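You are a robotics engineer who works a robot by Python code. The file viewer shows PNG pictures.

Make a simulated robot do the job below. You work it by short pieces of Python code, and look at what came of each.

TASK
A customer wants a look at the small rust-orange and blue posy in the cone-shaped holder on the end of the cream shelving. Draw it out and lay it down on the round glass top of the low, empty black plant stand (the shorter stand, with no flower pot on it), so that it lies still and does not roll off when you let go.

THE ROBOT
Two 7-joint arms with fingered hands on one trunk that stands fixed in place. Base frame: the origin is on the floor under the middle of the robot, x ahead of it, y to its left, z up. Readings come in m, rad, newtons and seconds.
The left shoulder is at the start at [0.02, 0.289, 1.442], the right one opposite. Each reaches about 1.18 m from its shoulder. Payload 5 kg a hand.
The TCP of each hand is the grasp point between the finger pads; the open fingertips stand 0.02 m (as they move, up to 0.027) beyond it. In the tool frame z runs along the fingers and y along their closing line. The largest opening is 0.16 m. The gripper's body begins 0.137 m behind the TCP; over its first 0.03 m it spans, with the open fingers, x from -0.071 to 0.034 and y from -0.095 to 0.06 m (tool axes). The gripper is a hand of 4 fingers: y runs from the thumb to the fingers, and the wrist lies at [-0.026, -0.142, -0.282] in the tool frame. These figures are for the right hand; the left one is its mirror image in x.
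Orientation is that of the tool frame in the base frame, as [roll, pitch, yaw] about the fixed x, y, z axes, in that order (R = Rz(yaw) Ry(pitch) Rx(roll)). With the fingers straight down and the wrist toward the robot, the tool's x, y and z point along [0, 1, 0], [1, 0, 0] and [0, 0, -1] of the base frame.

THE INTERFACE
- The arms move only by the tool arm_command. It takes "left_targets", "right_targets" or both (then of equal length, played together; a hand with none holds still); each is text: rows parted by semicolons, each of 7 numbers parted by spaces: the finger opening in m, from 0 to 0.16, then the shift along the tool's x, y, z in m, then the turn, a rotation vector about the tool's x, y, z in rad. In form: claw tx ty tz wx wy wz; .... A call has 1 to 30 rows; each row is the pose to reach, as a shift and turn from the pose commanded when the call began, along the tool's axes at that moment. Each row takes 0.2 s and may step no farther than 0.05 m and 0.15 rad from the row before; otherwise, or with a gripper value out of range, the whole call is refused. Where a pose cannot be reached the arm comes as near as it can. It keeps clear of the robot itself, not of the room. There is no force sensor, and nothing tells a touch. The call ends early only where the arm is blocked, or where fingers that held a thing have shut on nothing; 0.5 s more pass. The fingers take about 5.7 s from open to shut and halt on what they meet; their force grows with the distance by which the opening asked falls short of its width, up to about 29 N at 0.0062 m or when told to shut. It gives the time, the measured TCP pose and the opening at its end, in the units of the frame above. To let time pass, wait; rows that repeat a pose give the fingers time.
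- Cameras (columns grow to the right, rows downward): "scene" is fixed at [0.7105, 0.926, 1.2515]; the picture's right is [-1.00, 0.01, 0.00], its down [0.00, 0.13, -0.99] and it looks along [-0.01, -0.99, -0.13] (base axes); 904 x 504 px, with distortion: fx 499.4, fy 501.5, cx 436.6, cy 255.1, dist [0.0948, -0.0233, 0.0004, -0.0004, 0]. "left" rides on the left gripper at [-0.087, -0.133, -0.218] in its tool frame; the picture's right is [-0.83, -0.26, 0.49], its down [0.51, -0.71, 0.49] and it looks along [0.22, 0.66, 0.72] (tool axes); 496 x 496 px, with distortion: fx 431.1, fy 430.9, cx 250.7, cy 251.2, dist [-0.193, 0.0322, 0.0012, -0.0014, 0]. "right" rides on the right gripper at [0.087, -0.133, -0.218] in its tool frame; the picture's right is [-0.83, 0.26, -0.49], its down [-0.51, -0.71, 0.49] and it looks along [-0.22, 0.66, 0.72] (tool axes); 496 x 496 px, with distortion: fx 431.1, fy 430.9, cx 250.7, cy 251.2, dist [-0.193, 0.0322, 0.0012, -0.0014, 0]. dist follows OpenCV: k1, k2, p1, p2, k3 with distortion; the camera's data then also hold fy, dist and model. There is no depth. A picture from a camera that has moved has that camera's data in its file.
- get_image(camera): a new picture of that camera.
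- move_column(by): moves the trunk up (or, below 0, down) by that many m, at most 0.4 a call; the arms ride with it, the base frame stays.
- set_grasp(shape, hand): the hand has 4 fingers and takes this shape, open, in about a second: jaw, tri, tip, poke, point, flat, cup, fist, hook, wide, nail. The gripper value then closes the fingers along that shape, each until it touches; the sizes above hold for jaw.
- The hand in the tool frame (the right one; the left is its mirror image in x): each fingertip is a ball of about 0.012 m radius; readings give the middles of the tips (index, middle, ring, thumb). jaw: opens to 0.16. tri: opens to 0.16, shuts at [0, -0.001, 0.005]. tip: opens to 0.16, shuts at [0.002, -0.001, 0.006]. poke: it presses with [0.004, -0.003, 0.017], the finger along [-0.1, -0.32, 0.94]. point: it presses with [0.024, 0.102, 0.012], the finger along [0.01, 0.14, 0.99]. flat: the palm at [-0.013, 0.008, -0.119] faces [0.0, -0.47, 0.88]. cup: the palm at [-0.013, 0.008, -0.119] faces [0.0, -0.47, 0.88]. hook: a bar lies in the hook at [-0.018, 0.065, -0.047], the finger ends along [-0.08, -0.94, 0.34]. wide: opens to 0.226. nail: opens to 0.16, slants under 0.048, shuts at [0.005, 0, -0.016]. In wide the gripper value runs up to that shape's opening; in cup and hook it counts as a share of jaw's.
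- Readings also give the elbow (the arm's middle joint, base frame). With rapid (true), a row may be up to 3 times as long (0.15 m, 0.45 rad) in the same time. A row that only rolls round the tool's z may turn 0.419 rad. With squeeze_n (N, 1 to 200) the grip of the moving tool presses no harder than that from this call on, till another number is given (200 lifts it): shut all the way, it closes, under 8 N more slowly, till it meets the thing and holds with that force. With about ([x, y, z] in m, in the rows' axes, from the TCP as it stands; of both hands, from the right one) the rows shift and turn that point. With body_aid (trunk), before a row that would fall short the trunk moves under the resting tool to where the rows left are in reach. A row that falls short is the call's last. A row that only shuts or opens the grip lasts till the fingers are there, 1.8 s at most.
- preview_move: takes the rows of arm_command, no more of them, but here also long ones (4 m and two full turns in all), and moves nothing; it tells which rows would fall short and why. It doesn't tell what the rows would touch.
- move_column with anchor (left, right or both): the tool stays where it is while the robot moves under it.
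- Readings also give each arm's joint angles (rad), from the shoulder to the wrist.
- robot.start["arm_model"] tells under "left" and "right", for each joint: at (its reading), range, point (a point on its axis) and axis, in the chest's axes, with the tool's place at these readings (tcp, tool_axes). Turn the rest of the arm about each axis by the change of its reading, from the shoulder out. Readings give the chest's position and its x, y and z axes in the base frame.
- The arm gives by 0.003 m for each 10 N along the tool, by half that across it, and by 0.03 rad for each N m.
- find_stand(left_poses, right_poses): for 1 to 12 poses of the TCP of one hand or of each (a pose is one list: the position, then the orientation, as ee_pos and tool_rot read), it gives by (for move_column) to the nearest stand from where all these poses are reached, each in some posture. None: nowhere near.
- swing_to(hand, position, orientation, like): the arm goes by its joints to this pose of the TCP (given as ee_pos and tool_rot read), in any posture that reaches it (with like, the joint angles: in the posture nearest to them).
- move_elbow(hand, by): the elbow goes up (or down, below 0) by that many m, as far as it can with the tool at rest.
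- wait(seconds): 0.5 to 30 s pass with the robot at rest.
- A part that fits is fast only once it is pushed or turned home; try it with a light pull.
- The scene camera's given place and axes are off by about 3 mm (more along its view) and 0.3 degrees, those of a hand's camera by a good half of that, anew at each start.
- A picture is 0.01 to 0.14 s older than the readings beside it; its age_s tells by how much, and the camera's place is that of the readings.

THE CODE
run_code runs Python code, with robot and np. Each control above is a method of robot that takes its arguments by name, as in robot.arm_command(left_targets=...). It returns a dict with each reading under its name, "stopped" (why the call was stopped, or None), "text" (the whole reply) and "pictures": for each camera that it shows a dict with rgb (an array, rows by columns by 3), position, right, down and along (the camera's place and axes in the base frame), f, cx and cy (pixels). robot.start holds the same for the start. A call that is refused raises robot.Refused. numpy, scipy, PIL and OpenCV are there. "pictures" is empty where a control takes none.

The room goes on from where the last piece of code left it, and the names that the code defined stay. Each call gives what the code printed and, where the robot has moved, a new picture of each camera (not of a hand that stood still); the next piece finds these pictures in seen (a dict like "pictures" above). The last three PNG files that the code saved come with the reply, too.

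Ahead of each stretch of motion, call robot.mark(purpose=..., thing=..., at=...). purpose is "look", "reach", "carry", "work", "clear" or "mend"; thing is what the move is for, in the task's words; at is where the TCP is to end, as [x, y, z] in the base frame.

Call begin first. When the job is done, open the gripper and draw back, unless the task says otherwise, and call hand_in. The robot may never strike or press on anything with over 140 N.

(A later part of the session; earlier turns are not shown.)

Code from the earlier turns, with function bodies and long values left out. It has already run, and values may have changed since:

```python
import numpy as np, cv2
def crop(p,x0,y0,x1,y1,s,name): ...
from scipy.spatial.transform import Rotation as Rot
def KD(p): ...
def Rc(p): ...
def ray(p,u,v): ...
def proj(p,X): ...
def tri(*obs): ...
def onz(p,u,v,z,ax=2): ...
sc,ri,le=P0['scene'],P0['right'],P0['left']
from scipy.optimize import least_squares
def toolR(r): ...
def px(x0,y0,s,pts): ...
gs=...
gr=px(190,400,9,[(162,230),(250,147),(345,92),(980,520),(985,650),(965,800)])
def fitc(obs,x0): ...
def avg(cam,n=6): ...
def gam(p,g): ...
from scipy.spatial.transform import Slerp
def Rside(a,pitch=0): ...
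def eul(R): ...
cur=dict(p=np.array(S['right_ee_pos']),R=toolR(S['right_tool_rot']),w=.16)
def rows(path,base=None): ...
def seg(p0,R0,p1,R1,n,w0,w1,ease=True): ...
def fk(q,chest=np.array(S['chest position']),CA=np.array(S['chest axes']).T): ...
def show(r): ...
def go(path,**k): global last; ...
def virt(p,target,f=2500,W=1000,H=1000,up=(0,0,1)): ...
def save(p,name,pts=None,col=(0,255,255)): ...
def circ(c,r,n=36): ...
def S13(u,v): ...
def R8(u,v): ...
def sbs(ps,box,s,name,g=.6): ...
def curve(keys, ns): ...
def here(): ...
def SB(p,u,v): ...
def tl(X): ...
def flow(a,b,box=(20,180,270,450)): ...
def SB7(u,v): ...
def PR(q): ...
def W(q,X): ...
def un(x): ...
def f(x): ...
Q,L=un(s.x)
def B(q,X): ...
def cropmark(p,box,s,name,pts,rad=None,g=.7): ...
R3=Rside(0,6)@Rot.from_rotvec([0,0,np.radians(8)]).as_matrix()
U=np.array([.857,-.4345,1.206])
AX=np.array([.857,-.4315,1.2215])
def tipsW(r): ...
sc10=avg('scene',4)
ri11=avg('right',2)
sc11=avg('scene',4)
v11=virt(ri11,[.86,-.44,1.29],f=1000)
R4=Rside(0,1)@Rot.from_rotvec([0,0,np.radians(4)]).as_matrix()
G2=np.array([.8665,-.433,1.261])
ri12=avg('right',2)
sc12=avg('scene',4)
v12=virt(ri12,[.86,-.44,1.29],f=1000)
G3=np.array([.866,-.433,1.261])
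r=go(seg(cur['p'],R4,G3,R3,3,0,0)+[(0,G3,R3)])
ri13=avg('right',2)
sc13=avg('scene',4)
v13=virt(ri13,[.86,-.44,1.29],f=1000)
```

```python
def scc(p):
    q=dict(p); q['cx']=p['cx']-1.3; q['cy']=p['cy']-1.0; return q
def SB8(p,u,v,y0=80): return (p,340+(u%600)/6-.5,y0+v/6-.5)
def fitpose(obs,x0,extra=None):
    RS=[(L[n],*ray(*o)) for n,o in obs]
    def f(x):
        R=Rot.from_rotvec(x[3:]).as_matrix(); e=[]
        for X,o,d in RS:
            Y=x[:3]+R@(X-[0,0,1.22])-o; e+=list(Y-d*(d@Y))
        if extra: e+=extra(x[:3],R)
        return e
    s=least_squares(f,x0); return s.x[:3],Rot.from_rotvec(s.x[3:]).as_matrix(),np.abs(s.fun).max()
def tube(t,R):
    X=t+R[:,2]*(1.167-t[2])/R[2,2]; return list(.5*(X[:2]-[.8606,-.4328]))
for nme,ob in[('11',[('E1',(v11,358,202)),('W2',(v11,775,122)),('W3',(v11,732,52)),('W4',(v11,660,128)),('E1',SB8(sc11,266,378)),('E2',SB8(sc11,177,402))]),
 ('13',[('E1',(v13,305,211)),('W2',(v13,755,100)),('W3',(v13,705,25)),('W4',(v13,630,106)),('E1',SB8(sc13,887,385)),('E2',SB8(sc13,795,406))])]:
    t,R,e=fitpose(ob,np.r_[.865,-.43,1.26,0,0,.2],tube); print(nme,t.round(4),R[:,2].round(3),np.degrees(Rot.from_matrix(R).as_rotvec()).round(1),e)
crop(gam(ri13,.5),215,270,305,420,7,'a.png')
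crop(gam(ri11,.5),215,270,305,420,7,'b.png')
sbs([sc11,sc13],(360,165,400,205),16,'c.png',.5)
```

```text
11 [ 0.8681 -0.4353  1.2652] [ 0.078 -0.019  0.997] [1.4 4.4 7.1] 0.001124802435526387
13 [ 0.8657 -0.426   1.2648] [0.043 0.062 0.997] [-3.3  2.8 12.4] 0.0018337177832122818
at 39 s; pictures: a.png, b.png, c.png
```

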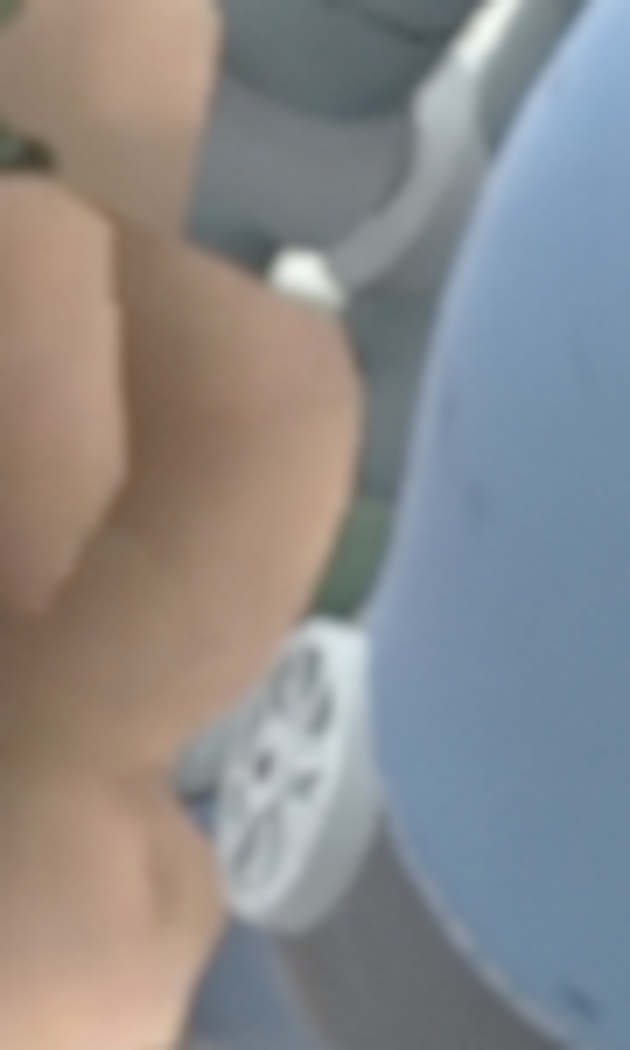

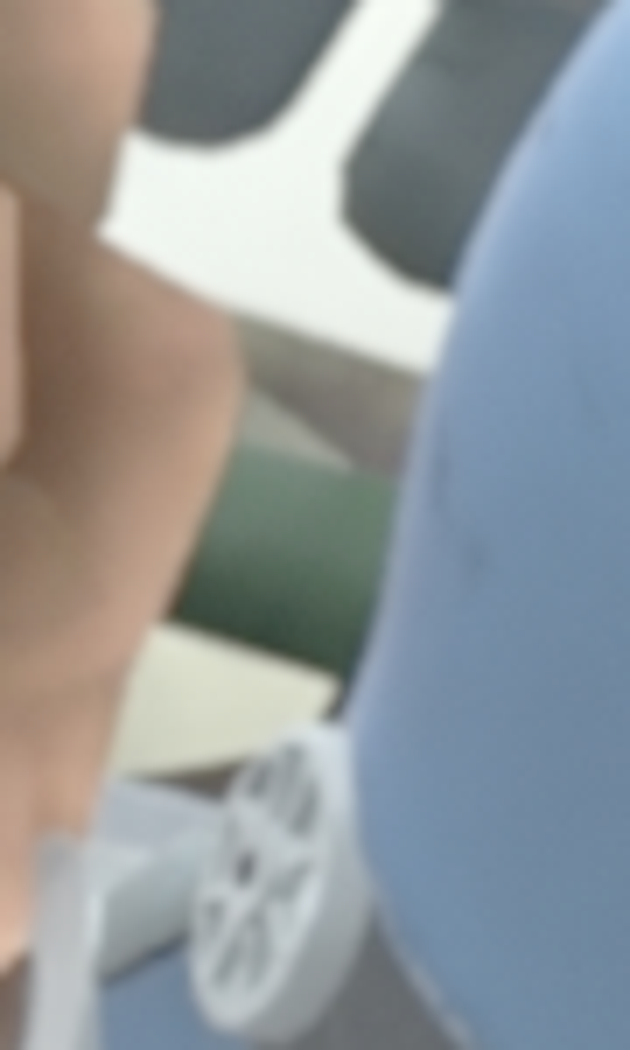

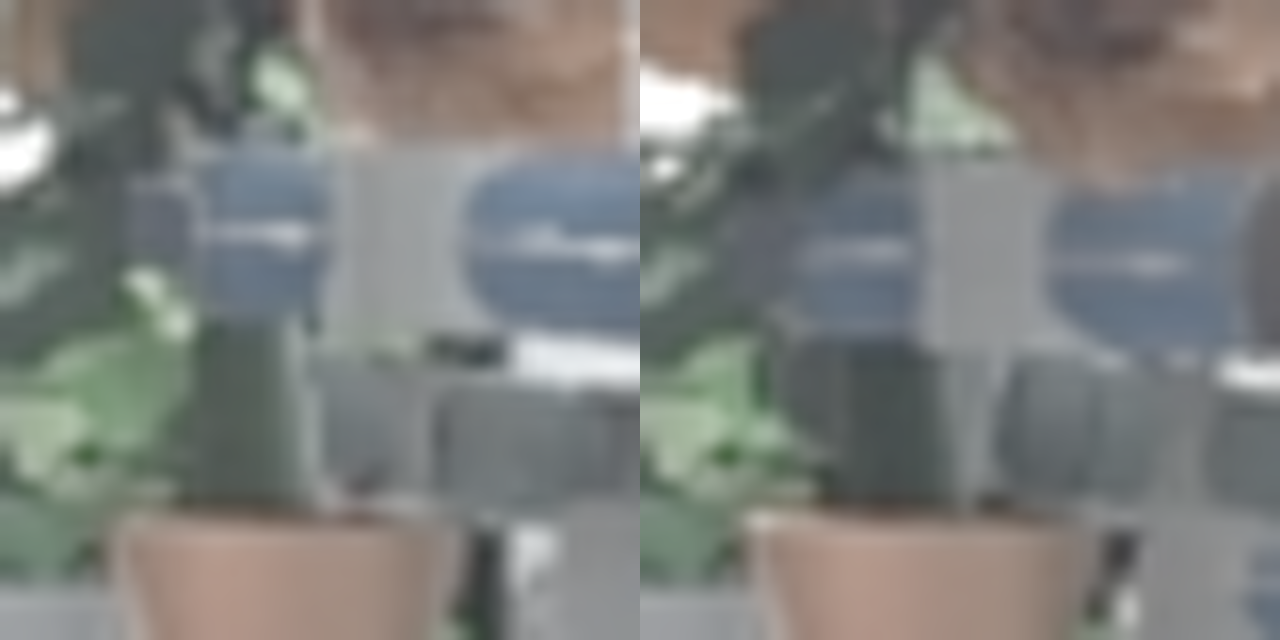

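```python
robot.mark(purpose='carry',thing='rust-orange and blue posy',at=[.866,-.431,1.36])
r=go(seg(G3,R3,G3+[.001,.002,.057],R3,6,0,0))
print(tipsW(r))
ri14=avg('right',2); sc14=avg('scene',4)
sbs([ri13,ri14],(0,130,400,496),1.7,'a.png',.7)
sbs([sc13,sc14],(335,60,435,250),5.5,'b.png')
def flow(a,b):
    A=cv2.cvtColor(gam(a,.7)['rgb'].astype(np.uint8),cv2.COLOR_RGB2GRAY);B_=cv2.cvtColor(gam(b,.7)['rgb'].astype(np.uint8),cv2.COLOR_RGB2GRAY); o=[]
    for u,v in[(66,358),(76,212),(185,350),(150,232),(38,322)]:
        T=A[v-18:v+19,u-18:u+19]; x0=max(u-60,0);y0=v-60
        m=cv2.matchTemplate(B_[y0:v+61,x0:u+61],T,cv2.TM_CCOEFF_NORMED); _,s,_,l=cv2.minMaxLoc(m); o.append((l[0]+x0+18-u,l[1]+y0+18-v,round(s,2)))
    return o
print(flow(ri13,ri14))
```

```text
{'stopped': None, 'time_s': 40.9, 'left_ee_pos': [0.6638, -0.0927, 1.4615], 'right_ee_pos': [0.8678, -0.4298, 1.3179], 'right_tool_rot': [-0.935, -1.391, -2.195], 'right_width': 0.0035, 'right_shape': 'tri', 'right_fingertips': [[0.0134, 0.0032, 0.005], [-0.0165, 0.0015, 0.0026], [-0.046, -0.0057, -0.1037], [0.0006, -0.0143, 0.0022]], 'right_joint angles': [2.119, 0.333, 0.307, 1.838, 0.461, 1.51, 1.232], 'right_elbow': [0.4002, -0.4254, 1.635], "right joints allow a turn about the tool's z of": [6.283, -4.538], 'chest position': [0.0115, -0.0027, 1.4412]}
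err [ 0.0008  0.0012 -0.0001] [0.004 0.001 0.006]
[[ 0.8714 -0.4349  1.3312]
 [ 0.8721 -0.4289  1.3017]
 [ 0.7694 -0.4179  1.2624]
 [ 0.8697 -0.4157  1.3208]]
[(19, -29, 0.71), (17, 8, 0.52), (25, 38, 0.42), (26, -22, 0.84), (13, 24, 0.69)]
at 41 s; pictures: scene, right, a.png, b.png
```

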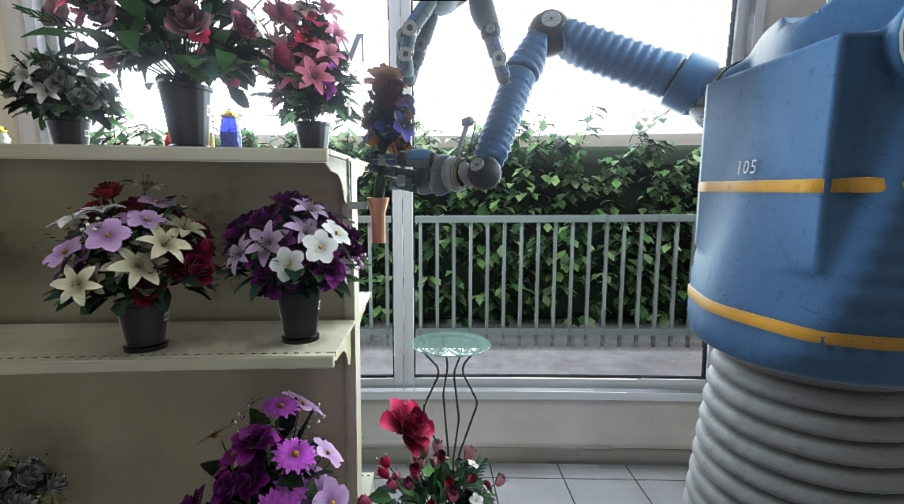

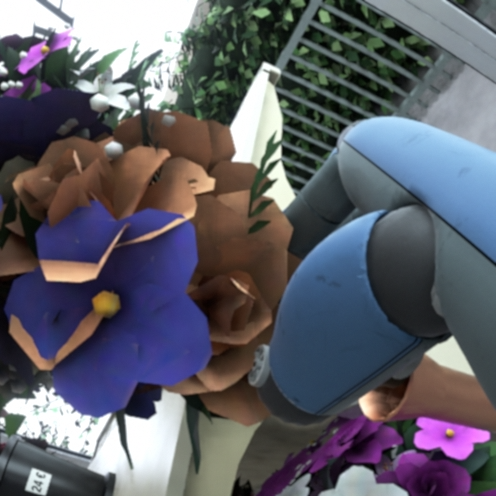

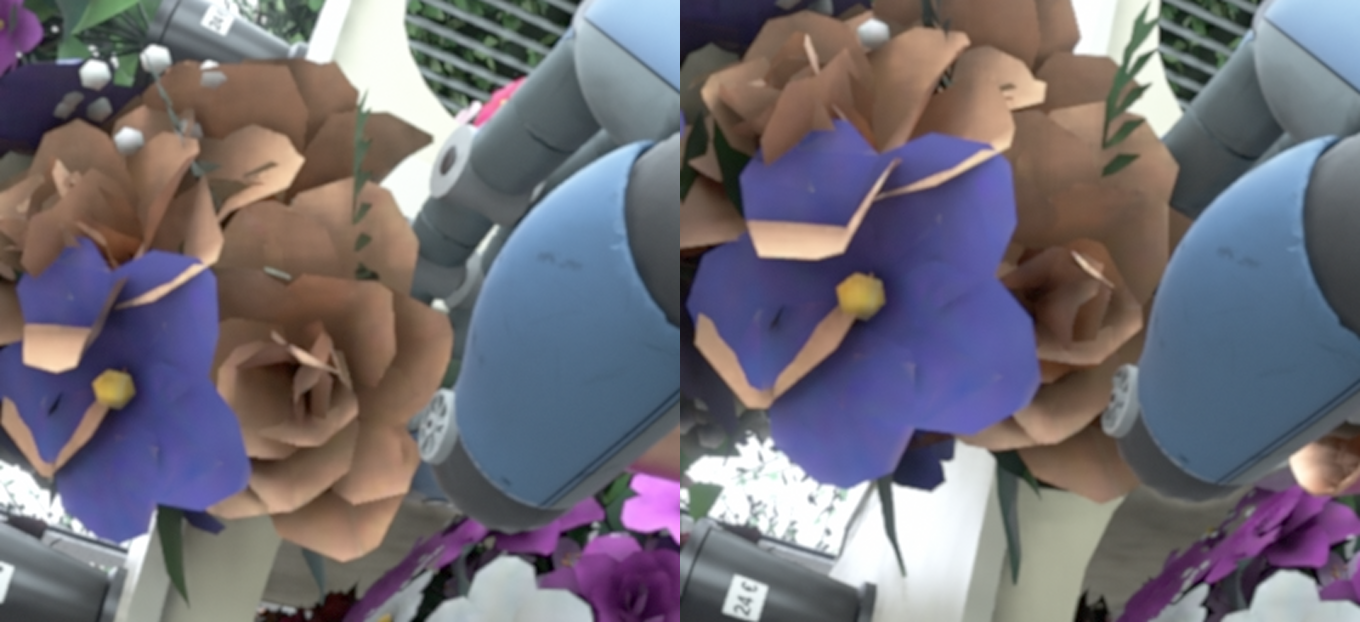

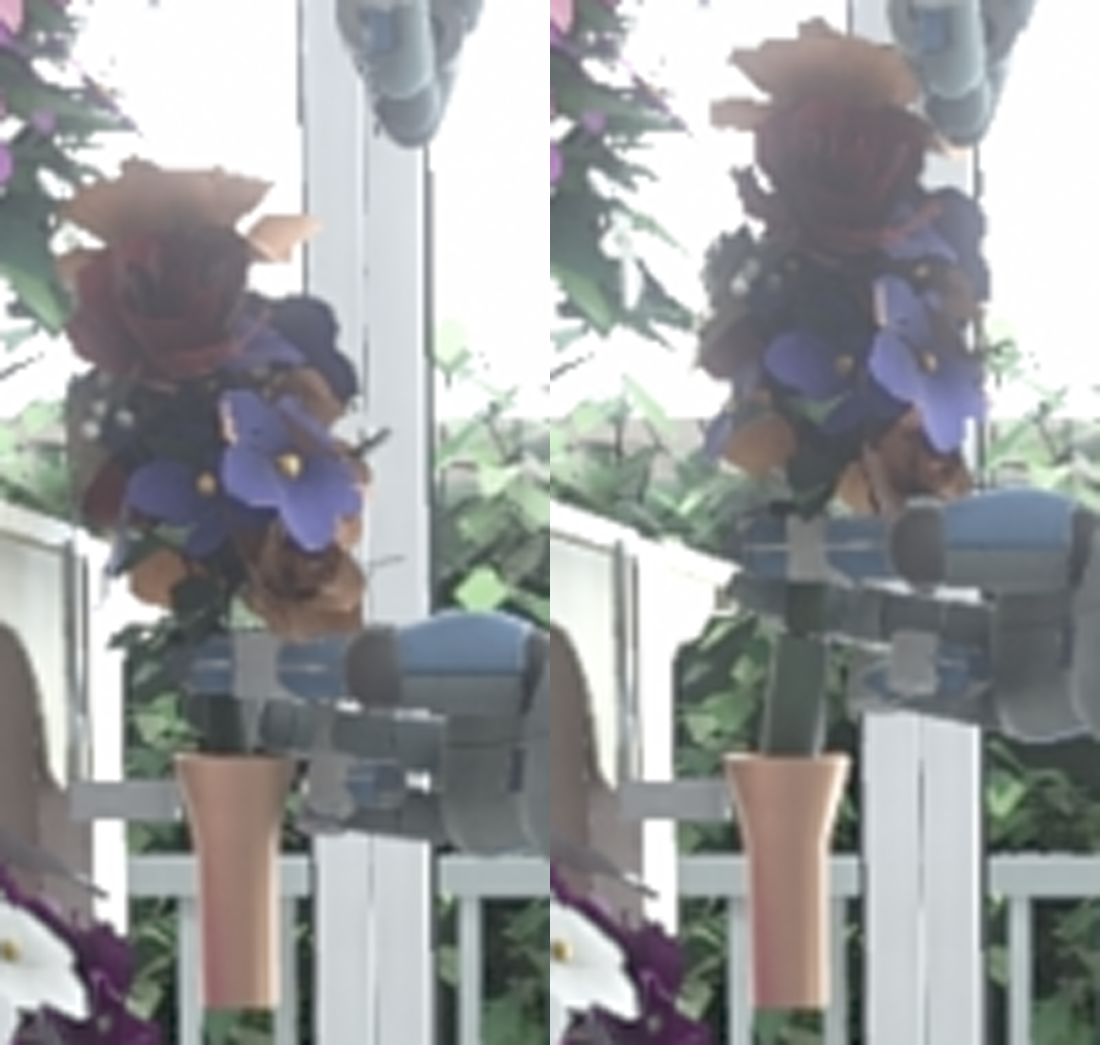

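```python
print(robot.preview_move(right_targets='0 0 0 0 0 0 0')['text'])
v14=virt(ri14,[.84,-.44,1.37],f=800); save(gam(v14,.6),'a.png')
sbs([sc14],(360,140,420,205),16,'b.png',.5)
p1=cur['p']+[-.002,0,.045]
p2=np.array([.70,-.50,1.35])
pf=np.array([.59,-.92,.70])
for yaw in(0,-20,20):
    Rf=Rot.from_rotvec([0,0,np.radians(yaw)]).as_matrix()@Rside(0,-68)
    path=curve([here(),(0,p1,R3),(0,p2,Rside(0,-25)),(0,np.array([.6,-.88,.92]),Rf),(0,pf,Rf)],[3,6,16,5])
    print(yaw,robot.preview_move(right_targets=rows(path))['text'])
    print(robot.find_stand(right_poses=[[*pf,*eul(Rf)]])['text'])
```

```text
every row is in reach
right fingertips at the last pose, as now bent (base frame): [[0.871, -0.436, 1.333], [0.872, -0.431, 1.303], [0.769, -0.419, 1.263], [0.869, -0.418, 1.322]]
0 every row is in reach
right fingertips at the last pose, as now bent (base frame): [[0.607, -0.924, 0.701], [0.578, -0.923, 0.691], [0.51, -0.915, 0.779], [0.594, -0.907, 0.699]]
by: -0.3
-20 every row is in reach
right fingertips at the last pose, as now bent (base frame): [[0.605, -0.929, 0.701], [0.578, -0.918, 0.691], [0.517, -0.887, 0.779], [0.598, -0.908, 0.699]]
by: -0.4
20 every row is in reach
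right fingertips at the last pose, as now bent (base frame): [[0.607, -0.918, 0.701], [0.58, -0.927, 0.691], [0.513, -0.943, 0.779], [0.589, -0.907, 0.699]]
by: -0.3
at 41 s; pictures: scene, a.png, b.png
```

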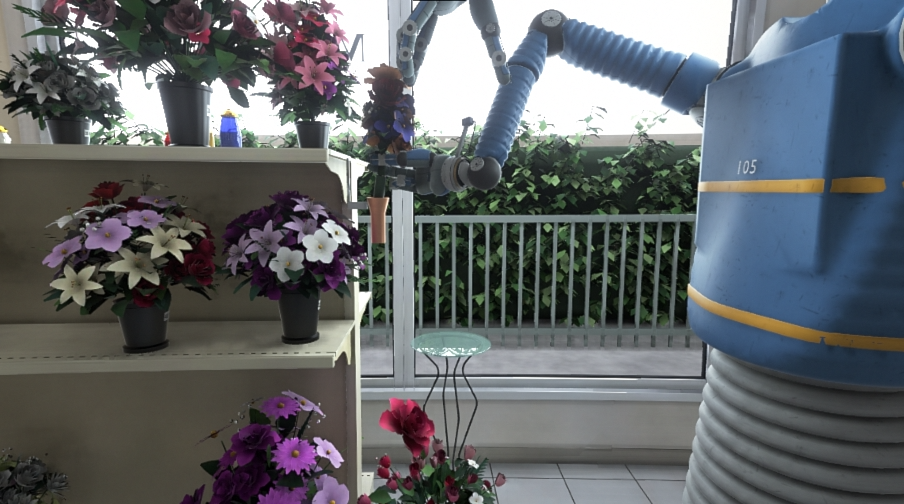

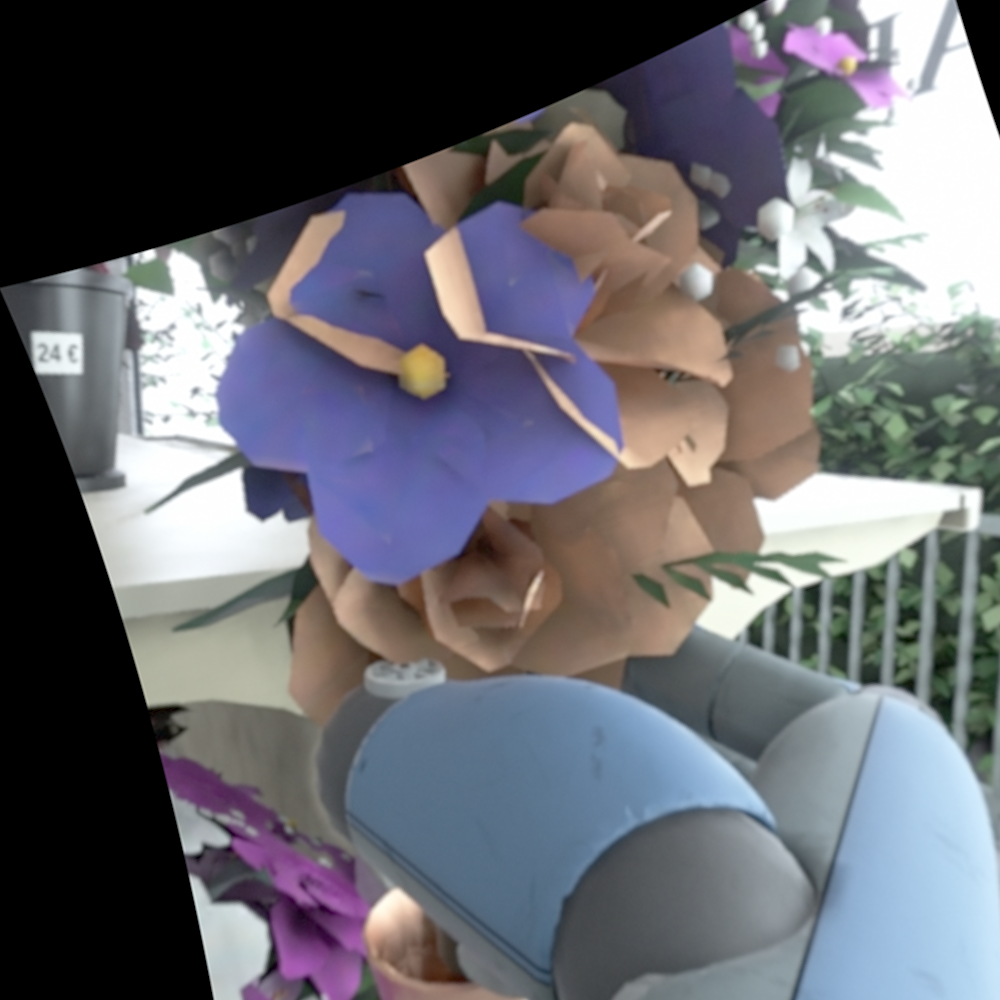

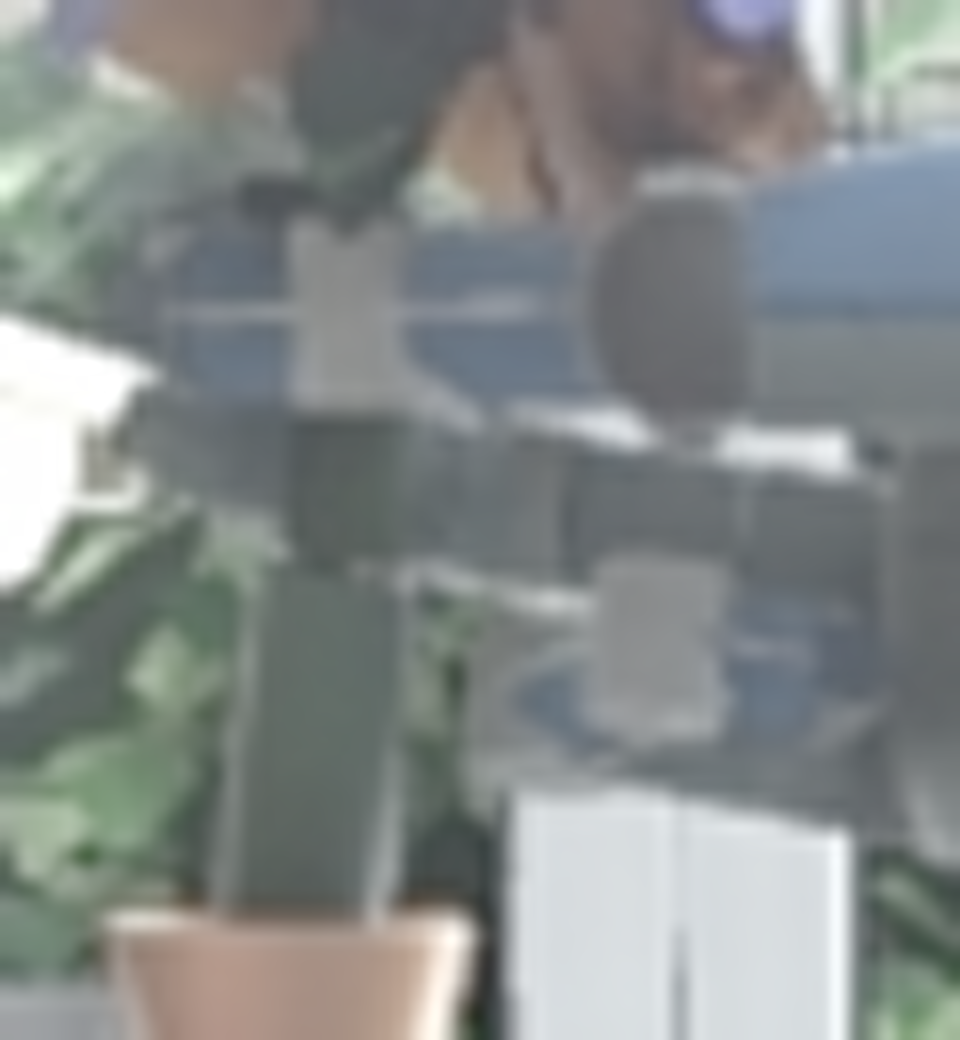

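```python
p1=cur['p']+[-.003,0,.047]
p2=np.array([.73,-.53,1.34])
robot.mark(purpose='carry',thing='rust-orange and blue posy',at=[.59,-.92,.70])
Rb=Rside(0,-18)@Rot.from_rotvec([0,0,np.radians(5)]).as_matrix()
r=go(curve([here(),(0,p1,R3),(0,p1+[-.05,-.015,.003],Slerp([0,1],Rot.from_matrix([R3,Rb]))(.3).as_matrix()),(0,p2,Rb)],[4,4,7]))
ri15=avg('right',2); sc15=avg('scene',4)
sbs([ri14,ri15],(0,80,400,496),1.7,'a.png',.7)
sbs([sc15],(350,50,510,210),6,'b.png')
```

```text
{'stopped': None, 'time_s': 44.5, 'left_ee_pos': [0.6628, -0.0931, 1.4624], 'right_ee_pos': [0.7302, -0.5304, 1.3399], 'right_tool_rot': [-2.866, -1.247, -0.284], 'right_width': 0.0, 'right_shape': 'tri', 'right_fingertips': [[0.0151, 0.0022, 0.006], [-0.0168, 0.0006, 0.004], [-0.046, -0.0057, -0.1037], [0.0001, -0.0137, 0.0023]], 'right_joint angles': [2.608, 0.525, 0.047, 2.241, 0.546, 1.216, 0.857], 'right_elbow': [0.2475, -0.5128, 1.7557], "right joints allow a turn about the tool's z of": [3.665, -5.585], 'chest position': [0.0109, -0.0045, 1.4417]}
err [ 0.0002 -0.0004 -0.0001] [0.006 0.002 0.002]
at 45 s; pictures: scene, right, a.png, b.png
```

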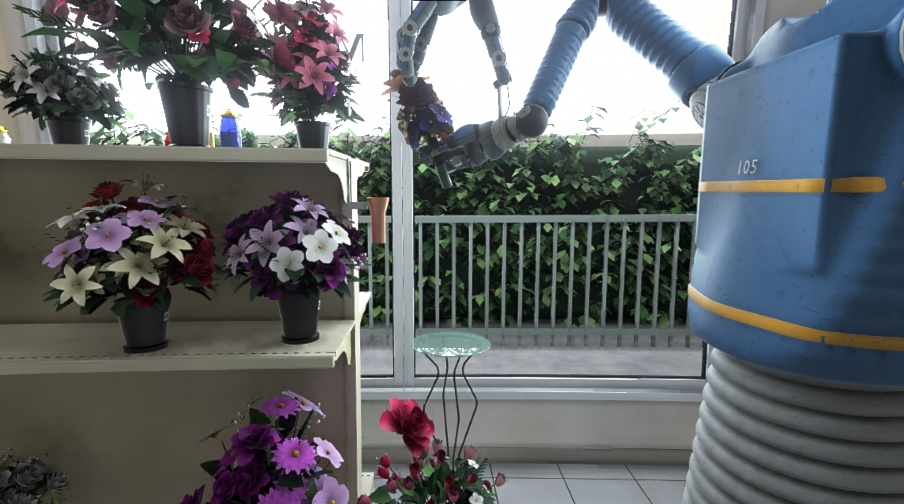

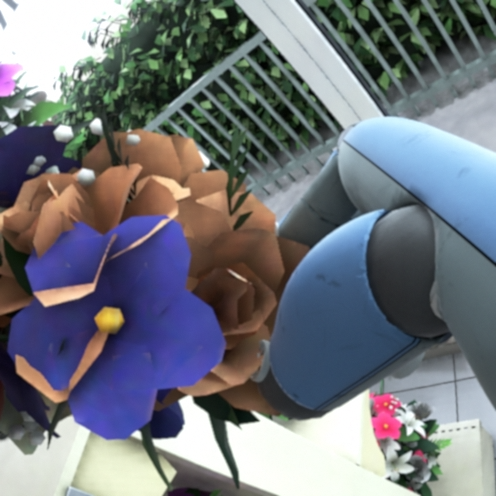

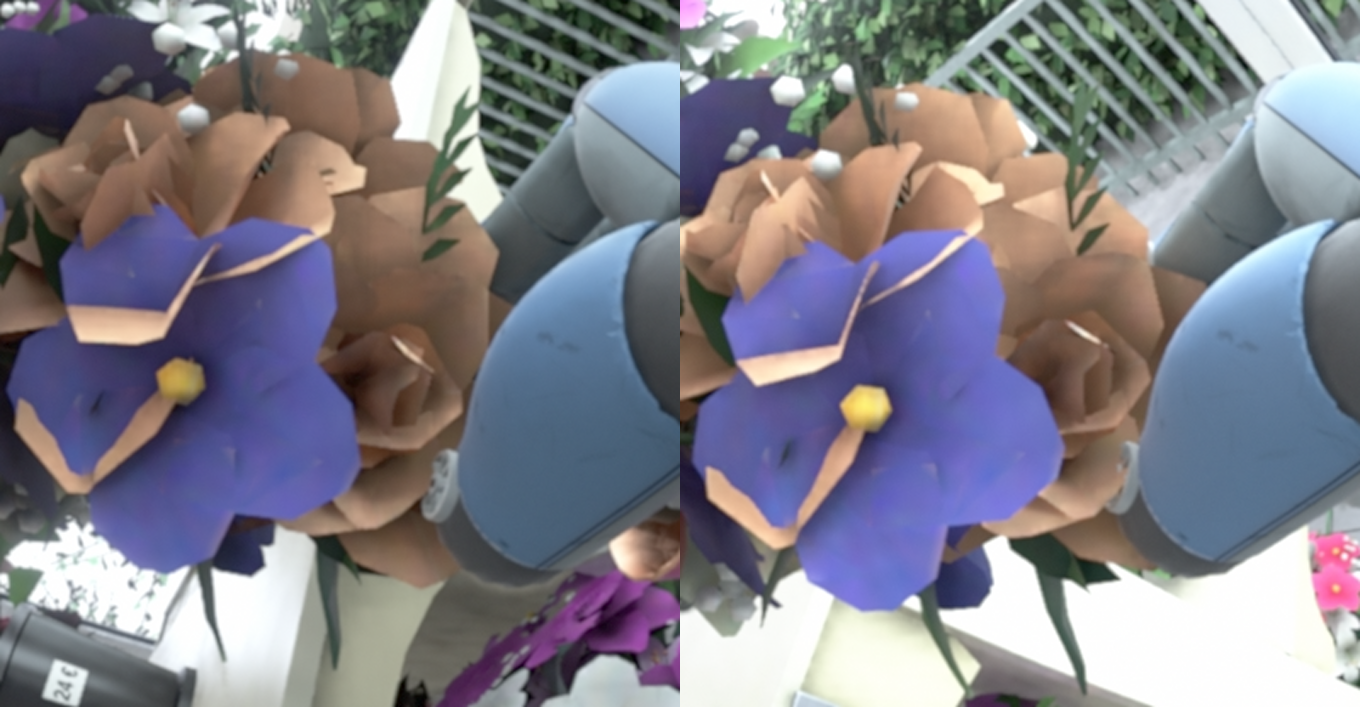

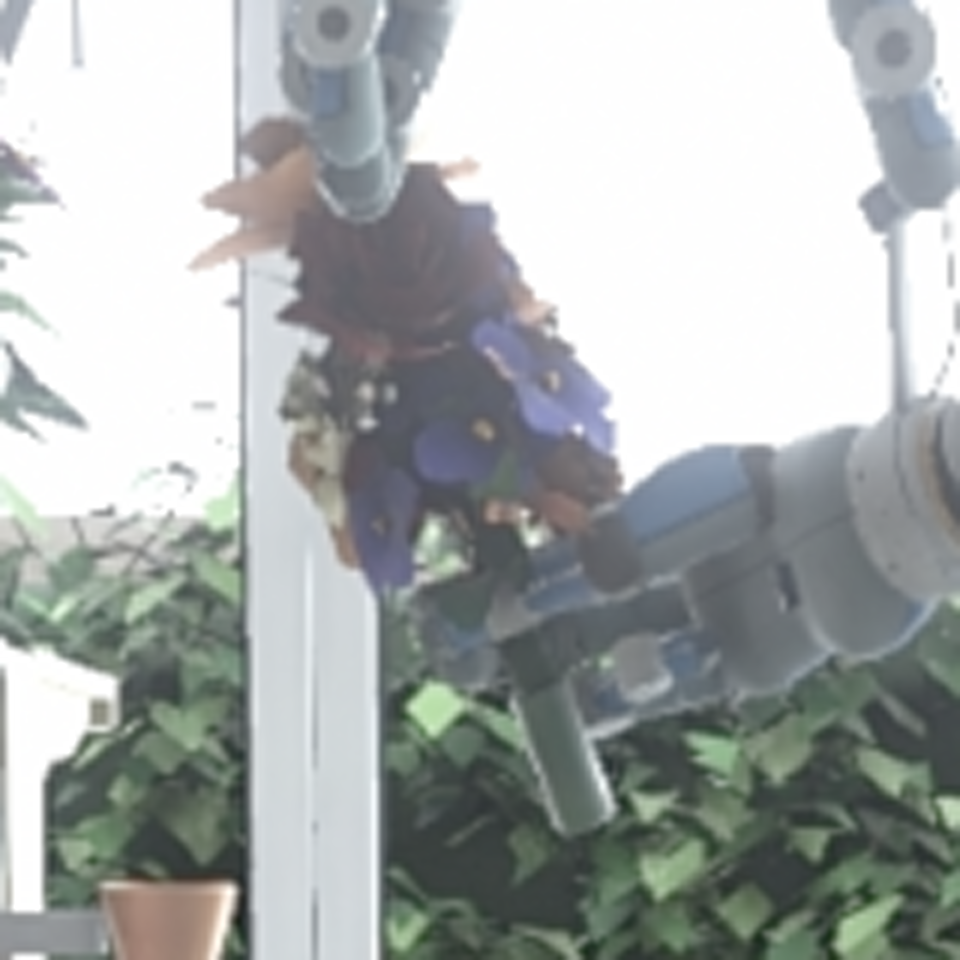

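```python
def RB(p,u,v): return (p,(u-680)/1.7-.5,80+v/1.7-.5)
def S15(u,v): return (scc(sc15),350+u/6-.5,50+v/6-.5)
L['BT']=np.array([0,0,1.108])
ob=[('E1',RB(ri15,866,408)),('W3',RB(ri15,788,90)),('W2',RB(ri15,845,78)),('W4',RB(ri15,826,163)),('E1',S15(551,379)),('E2',S15(484,429)),('BT',S15(590,826))]
t,R,e=fitpose(ob,np.r_[.72,-.53,1.35,0,.3,.6]); print(t,R.round(3),e)
Tp=np.array(r['right_ee_pos']);TR=toolR(r['right_tool_rot'])
tP=TR.T@(t-Tp); RP=TR.T@R; print(tP.round(4),RP.round(3))
def inposy(X,t,R): return (R.T@(np.array(X)-t)+[0,0,1.22]).round(3)
for u,v in[(190,267),(203,200),(283,412),(290,465),(340,562),(380,592),(280,317)]:
    X=onz(*S15(u,v),t[1],1); print(u,v,inposy(X,t,R))
crop(gam(sc15,.5),375,65,465,195,9,'a.png')
```

```text
[ 0.7037116  -0.52964973  1.35194817] [[ 0.76  -0.55   0.346]
 [ 0.467  0.832  0.298]
 [-0.452 -0.065  0.89 ]] 0.0026240076592660613
[ 0.0033 -0.0012 -0.0289] [[-0.238 -0.304  0.922]
 [-0.443 -0.811 -0.382]
 [ 0.865 -0.499  0.059]]
190 267 [ 0.044 -0.092  1.408]
203 200 [ 0.026 -0.09   1.432]
283 412 [ 0.041 -0.065  1.336]
290 465 [ 0.05  -0.061  1.314]
340 562 [ 0.052 -0.046  1.266]
380 592 [ 0.044 -0.035  1.248]
280 317 [ 0.023 -0.068  1.374]
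at 45 s; pictures: a.png
```

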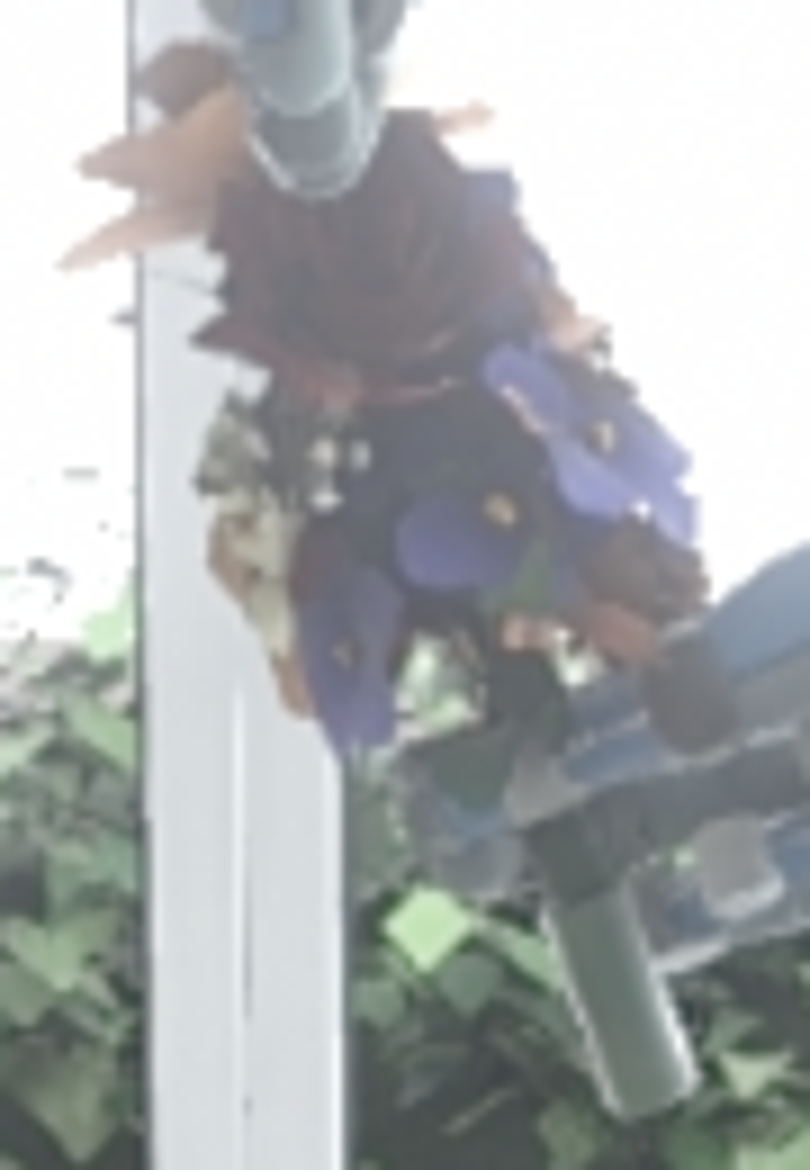

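```python
gs2=fitc([(scc(sc),gs),(ri,gr)],[.65,-.8,.7,.14])[0]; print(gs2)
GL=np.array([.644,-.92,.667])
def Rposy(psi,tilt,az):
    psi,tilt,az=np.radians([psi,tilt,az])
    a=np.array([np.cos(tilt)*np.cos(psi),np.cos(tilt)*np.sin(psi),np.sin(tilt)]); d=np.array([0,0,-1.]); d-=a*(a@d); d/=np.linalg.norm(d)
    return np.array([d,np.cross(a,d),a]).T@Rot.from_rotvec([0,0,-az]).as_matrix()
def handfor(psi,tilt,az,h,tP,RP,off=-.005):
    Rw=Rposy(psi,tilt,az); c=np.array([.066*np.cos(np.radians(az)),.066*np.sin(np.radians(az)),1.27-1.22])
    tw=GL+[off*np.cos(np.radians(psi)),off*np.sin(np.radians(psi)),h]-Rw@c
    Rh=Rw@RP.T; return tw-Rh@tP,Rh
pf,Rf=handfor(10,12,-15,0,tP,RP); print(pf,Rf.round(3))
wr=pf+Rf@[-.026,-.142,-.282]; print(wr,np.linalg.norm(wr-[.02,-.289,1.442]))
ph,Rh=handfor(10,16,-15,.09,tP,RP)
sl=Slerp([0,1],Rot.from_matrix([cur['R'],Rh]))
path=curve([here(),(0,np.array([.70,-.60,1.30]),sl(.1).as_matrix()),(0,np.array([.63,-.86,1.03]),sl(.65).as_matrix()),(0,ph+[0,0,.025],sl(.97).as_matrix()),(0,ph,Rh)],[5,11,9,3])
print(robot.preview_move(right_targets=rows(path+[(0,pf,Rf),(0,pf-[0,.02,.03],Rf)]))['text'])
print(np.linalg.norm(np.diff([q[1] for q in path],axis=0),axis=1).round(3))
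```

```text
[ 0.6426 -0.9209  0.6644  0.1527]
[ 0.58271863 -0.93831369  0.69330749] [[ 0.919 -0.256  0.299]
 [-0.199 -0.957 -0.21 ]
 [ 0.34   0.133 -0.931]]
[ 0.51099298 -0.73804902  0.92807012] 0.8407395858333481
right hand would fall short: row 30 (row 30: the arm is stretched; short by 0.006 m and 0.0 rad; the last pose is in reach with the trunk moved by -0.15 m; with body_aid the robot looks for a place from which the rows are in reach)
right fingertips at the last pose, as now bent (base frame): [[0.6, -0.965, 0.663], [0.571, -0.958, 0.655], [0.513, -0.922, 0.744], [0.589, -0.946, 0.659]]
[0.016 0.017 0.019 0.021 0.024 0.029 0.034 0.037 0.039 0.04  0.04  0.039
 0.037 0.034 0.031 0.03  0.032 0.033 0.032 0.031 0.028 0.025 0.02  0.015
 0.011 0.009 0.006]
at 45 s; pictures: scene
```

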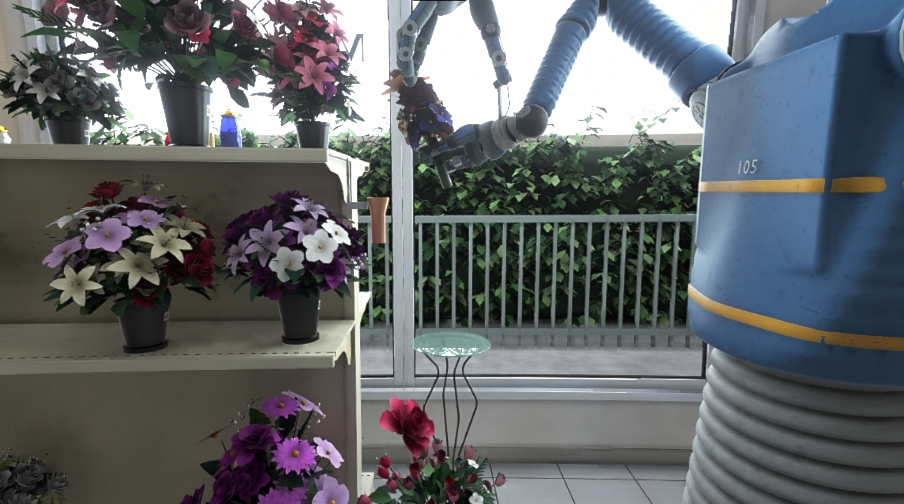

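```python
GL=np.array([.643,-.9205,.665])
pu=ph+[0,0,.15]
path=curve([here(),(0,np.array([.68,-.61,1.31]),sl(.12).as_matrix()),(0,np.array([.605,-.87,1.10]),sl(.72).as_matrix()),(0,pu+[.001,.004,.02],sl(.98).as_matrix()),(0,pu,Rh)],[5,11,7,3])
pts=np.array([[.08*np.cos(a),.08*np.sin(a),z-1.22] for a in np.linspace(0,6.28,12) for z in(1.3,1.45)])
print([round(float((p+(tP+pts@RP.T)@R_.T)[:,0].max()),3) for w,p,R_ in path])
robot.mark(purpose='carry',thing='rust-orange and blue posy',at=pf.round(3).tolist())
r=go(path)
ri16=avg('right',1); sc16=avg('scene',3)
sbs([ri15,ri16],(0,80,400,496),1.7,'a.png',.7)
sbs([sc16],(380,200,520,370),6,'b.png')
```

```text
[0.851, 0.844, 0.838, 0.833, 0.829, 0.827, 0.826, 0.826, 0.827, 0.827, 0.828, 0.829, 0.829, 0.829, 0.828, 0.827, 0.826, 0.824, 0.823, 0.821, 0.819, 0.818, 0.817, 0.817, 0.817, 0.816]
{'stopped': None, 'time_s': 50.3, 'left_ee_pos': [0.6629, -0.0928, 1.4624], 'right_ee_pos': [0.5829, -0.9378, 0.9285], 'right_tool_rot': [3.031, -0.406, -0.222], 'right_width': 0.0, 'right_shape': 'tri', 'right_fingertips': [[0.0148, 0.0006, 0.0048], [-0.0168, 0.0006, 0.004], [-0.046, -0.0057, -0.1037], [0.0001, -0.0137, 0.0023]], 'right_joint angles': [1.878, 0.588, -0.401, 1.407, 1.035, 0.405, 0.25], 'right_elbow': [0.3783, -0.549, 1.522], "right joints allow a turn about the tool's z of": [0.0, -2.793], 'chest position': [0.0102, -0.0062, 1.4403]}
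err [ 0.0018  0.0008 -0.0007] [ 0.004 -0.005 -0.002]
at 50 s; pictures: scene, right, a.png, b.png
```

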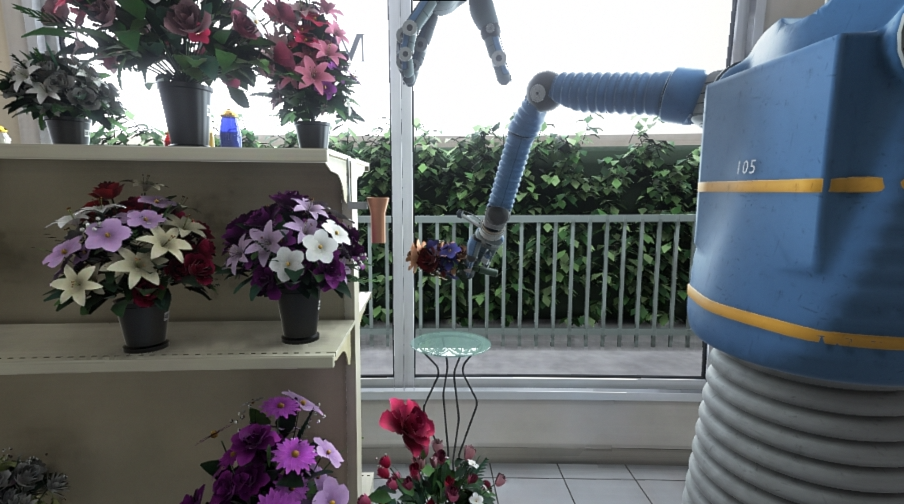

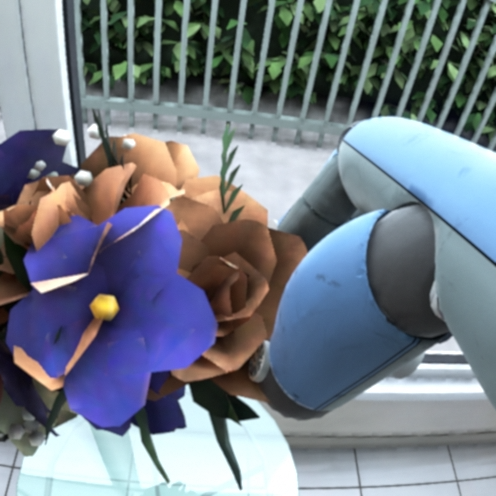

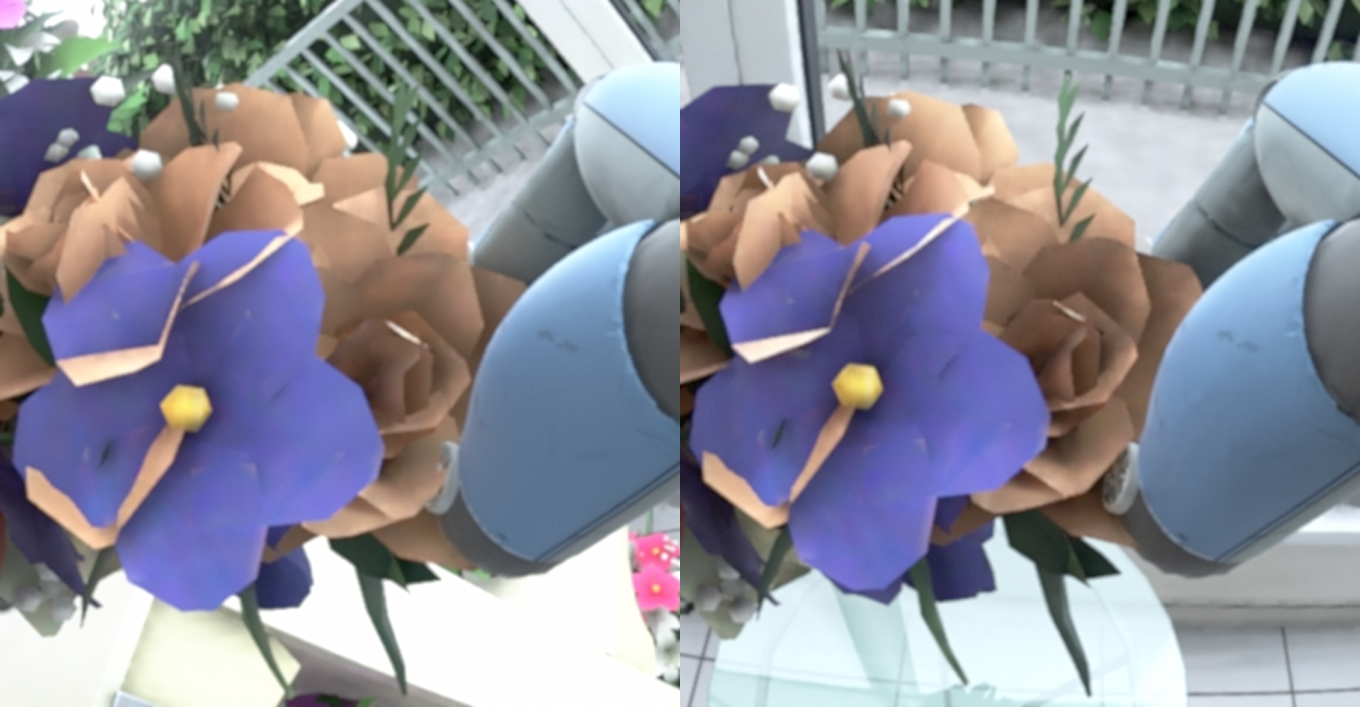

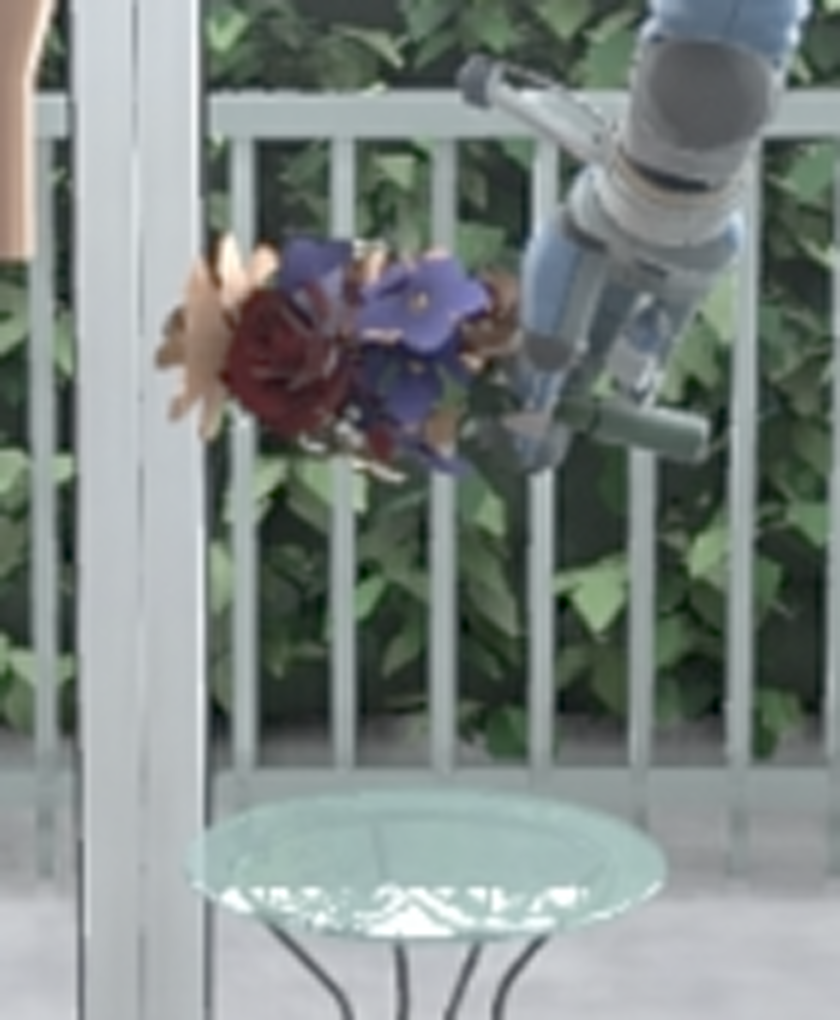

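```python
r16=r
r=robot.move_column(by=-.15); show(r); print(r['text'][-200:])
cur['p']=cur['p']-[0,0,.15]
print('err',np.array(r['right_ee_pos'])-cur['p'])
ri17=avg('right',3); sc17=avg('scene',6)
cropmark(ri16,(0,380,330,496),4,'a.png',circ(GL,.1525,90),g=2)
cropmark(ri17,(0,100,400,496),3,'b.png',circ(GL,.1525,90),g=1)
cropmark(scc(sc17),(398,265,508,365),10,'c.png',circ(GL,.1525,36),g=.6)
```

```text
{'stopped': None, 'time_s': 52.7, 'left_ee_pos': [0.6634, -0.0893, 1.3125], 'right_ee_pos': [0.5834, -0.9371, 0.7803], 'right_tool_rot': [3.03, -0.409, -0.223], 'right_width': 0.0, 'right_shape': 'tri', 'right_fingertips': [[0.0151, 0.002, 0.0065], [-0.0168, 0.0006, 0.004], [-0.046, -0.0057, -0.1037], [0.0001, -0.0137, 0.0023]], 'right_joint angles': [1.871, 0.578, -0.412, 1.405, 1.031, 0.394, 0.271], 'right_elbow': [0.377, -0.5428, 1.369], 'chest position': [0.0101, -0.0057, 1.2918]}
ght_elbow: [0.377, -0.5428, 1.369]
trunk travel left (down, up): [-0.294, 0.396]
chest position: [0.0101, -0.0057, 1.2918]
chest axes: [[1.0, 0.0, -0.0072], [0.0, 1.0, 0.0046], [0.0072, -0.0046, 1.0]]
err [0.0023482  0.0015076  0.00113948]
at 53 s; pictures: scene, right, left, a.png, b.png, c.png
```

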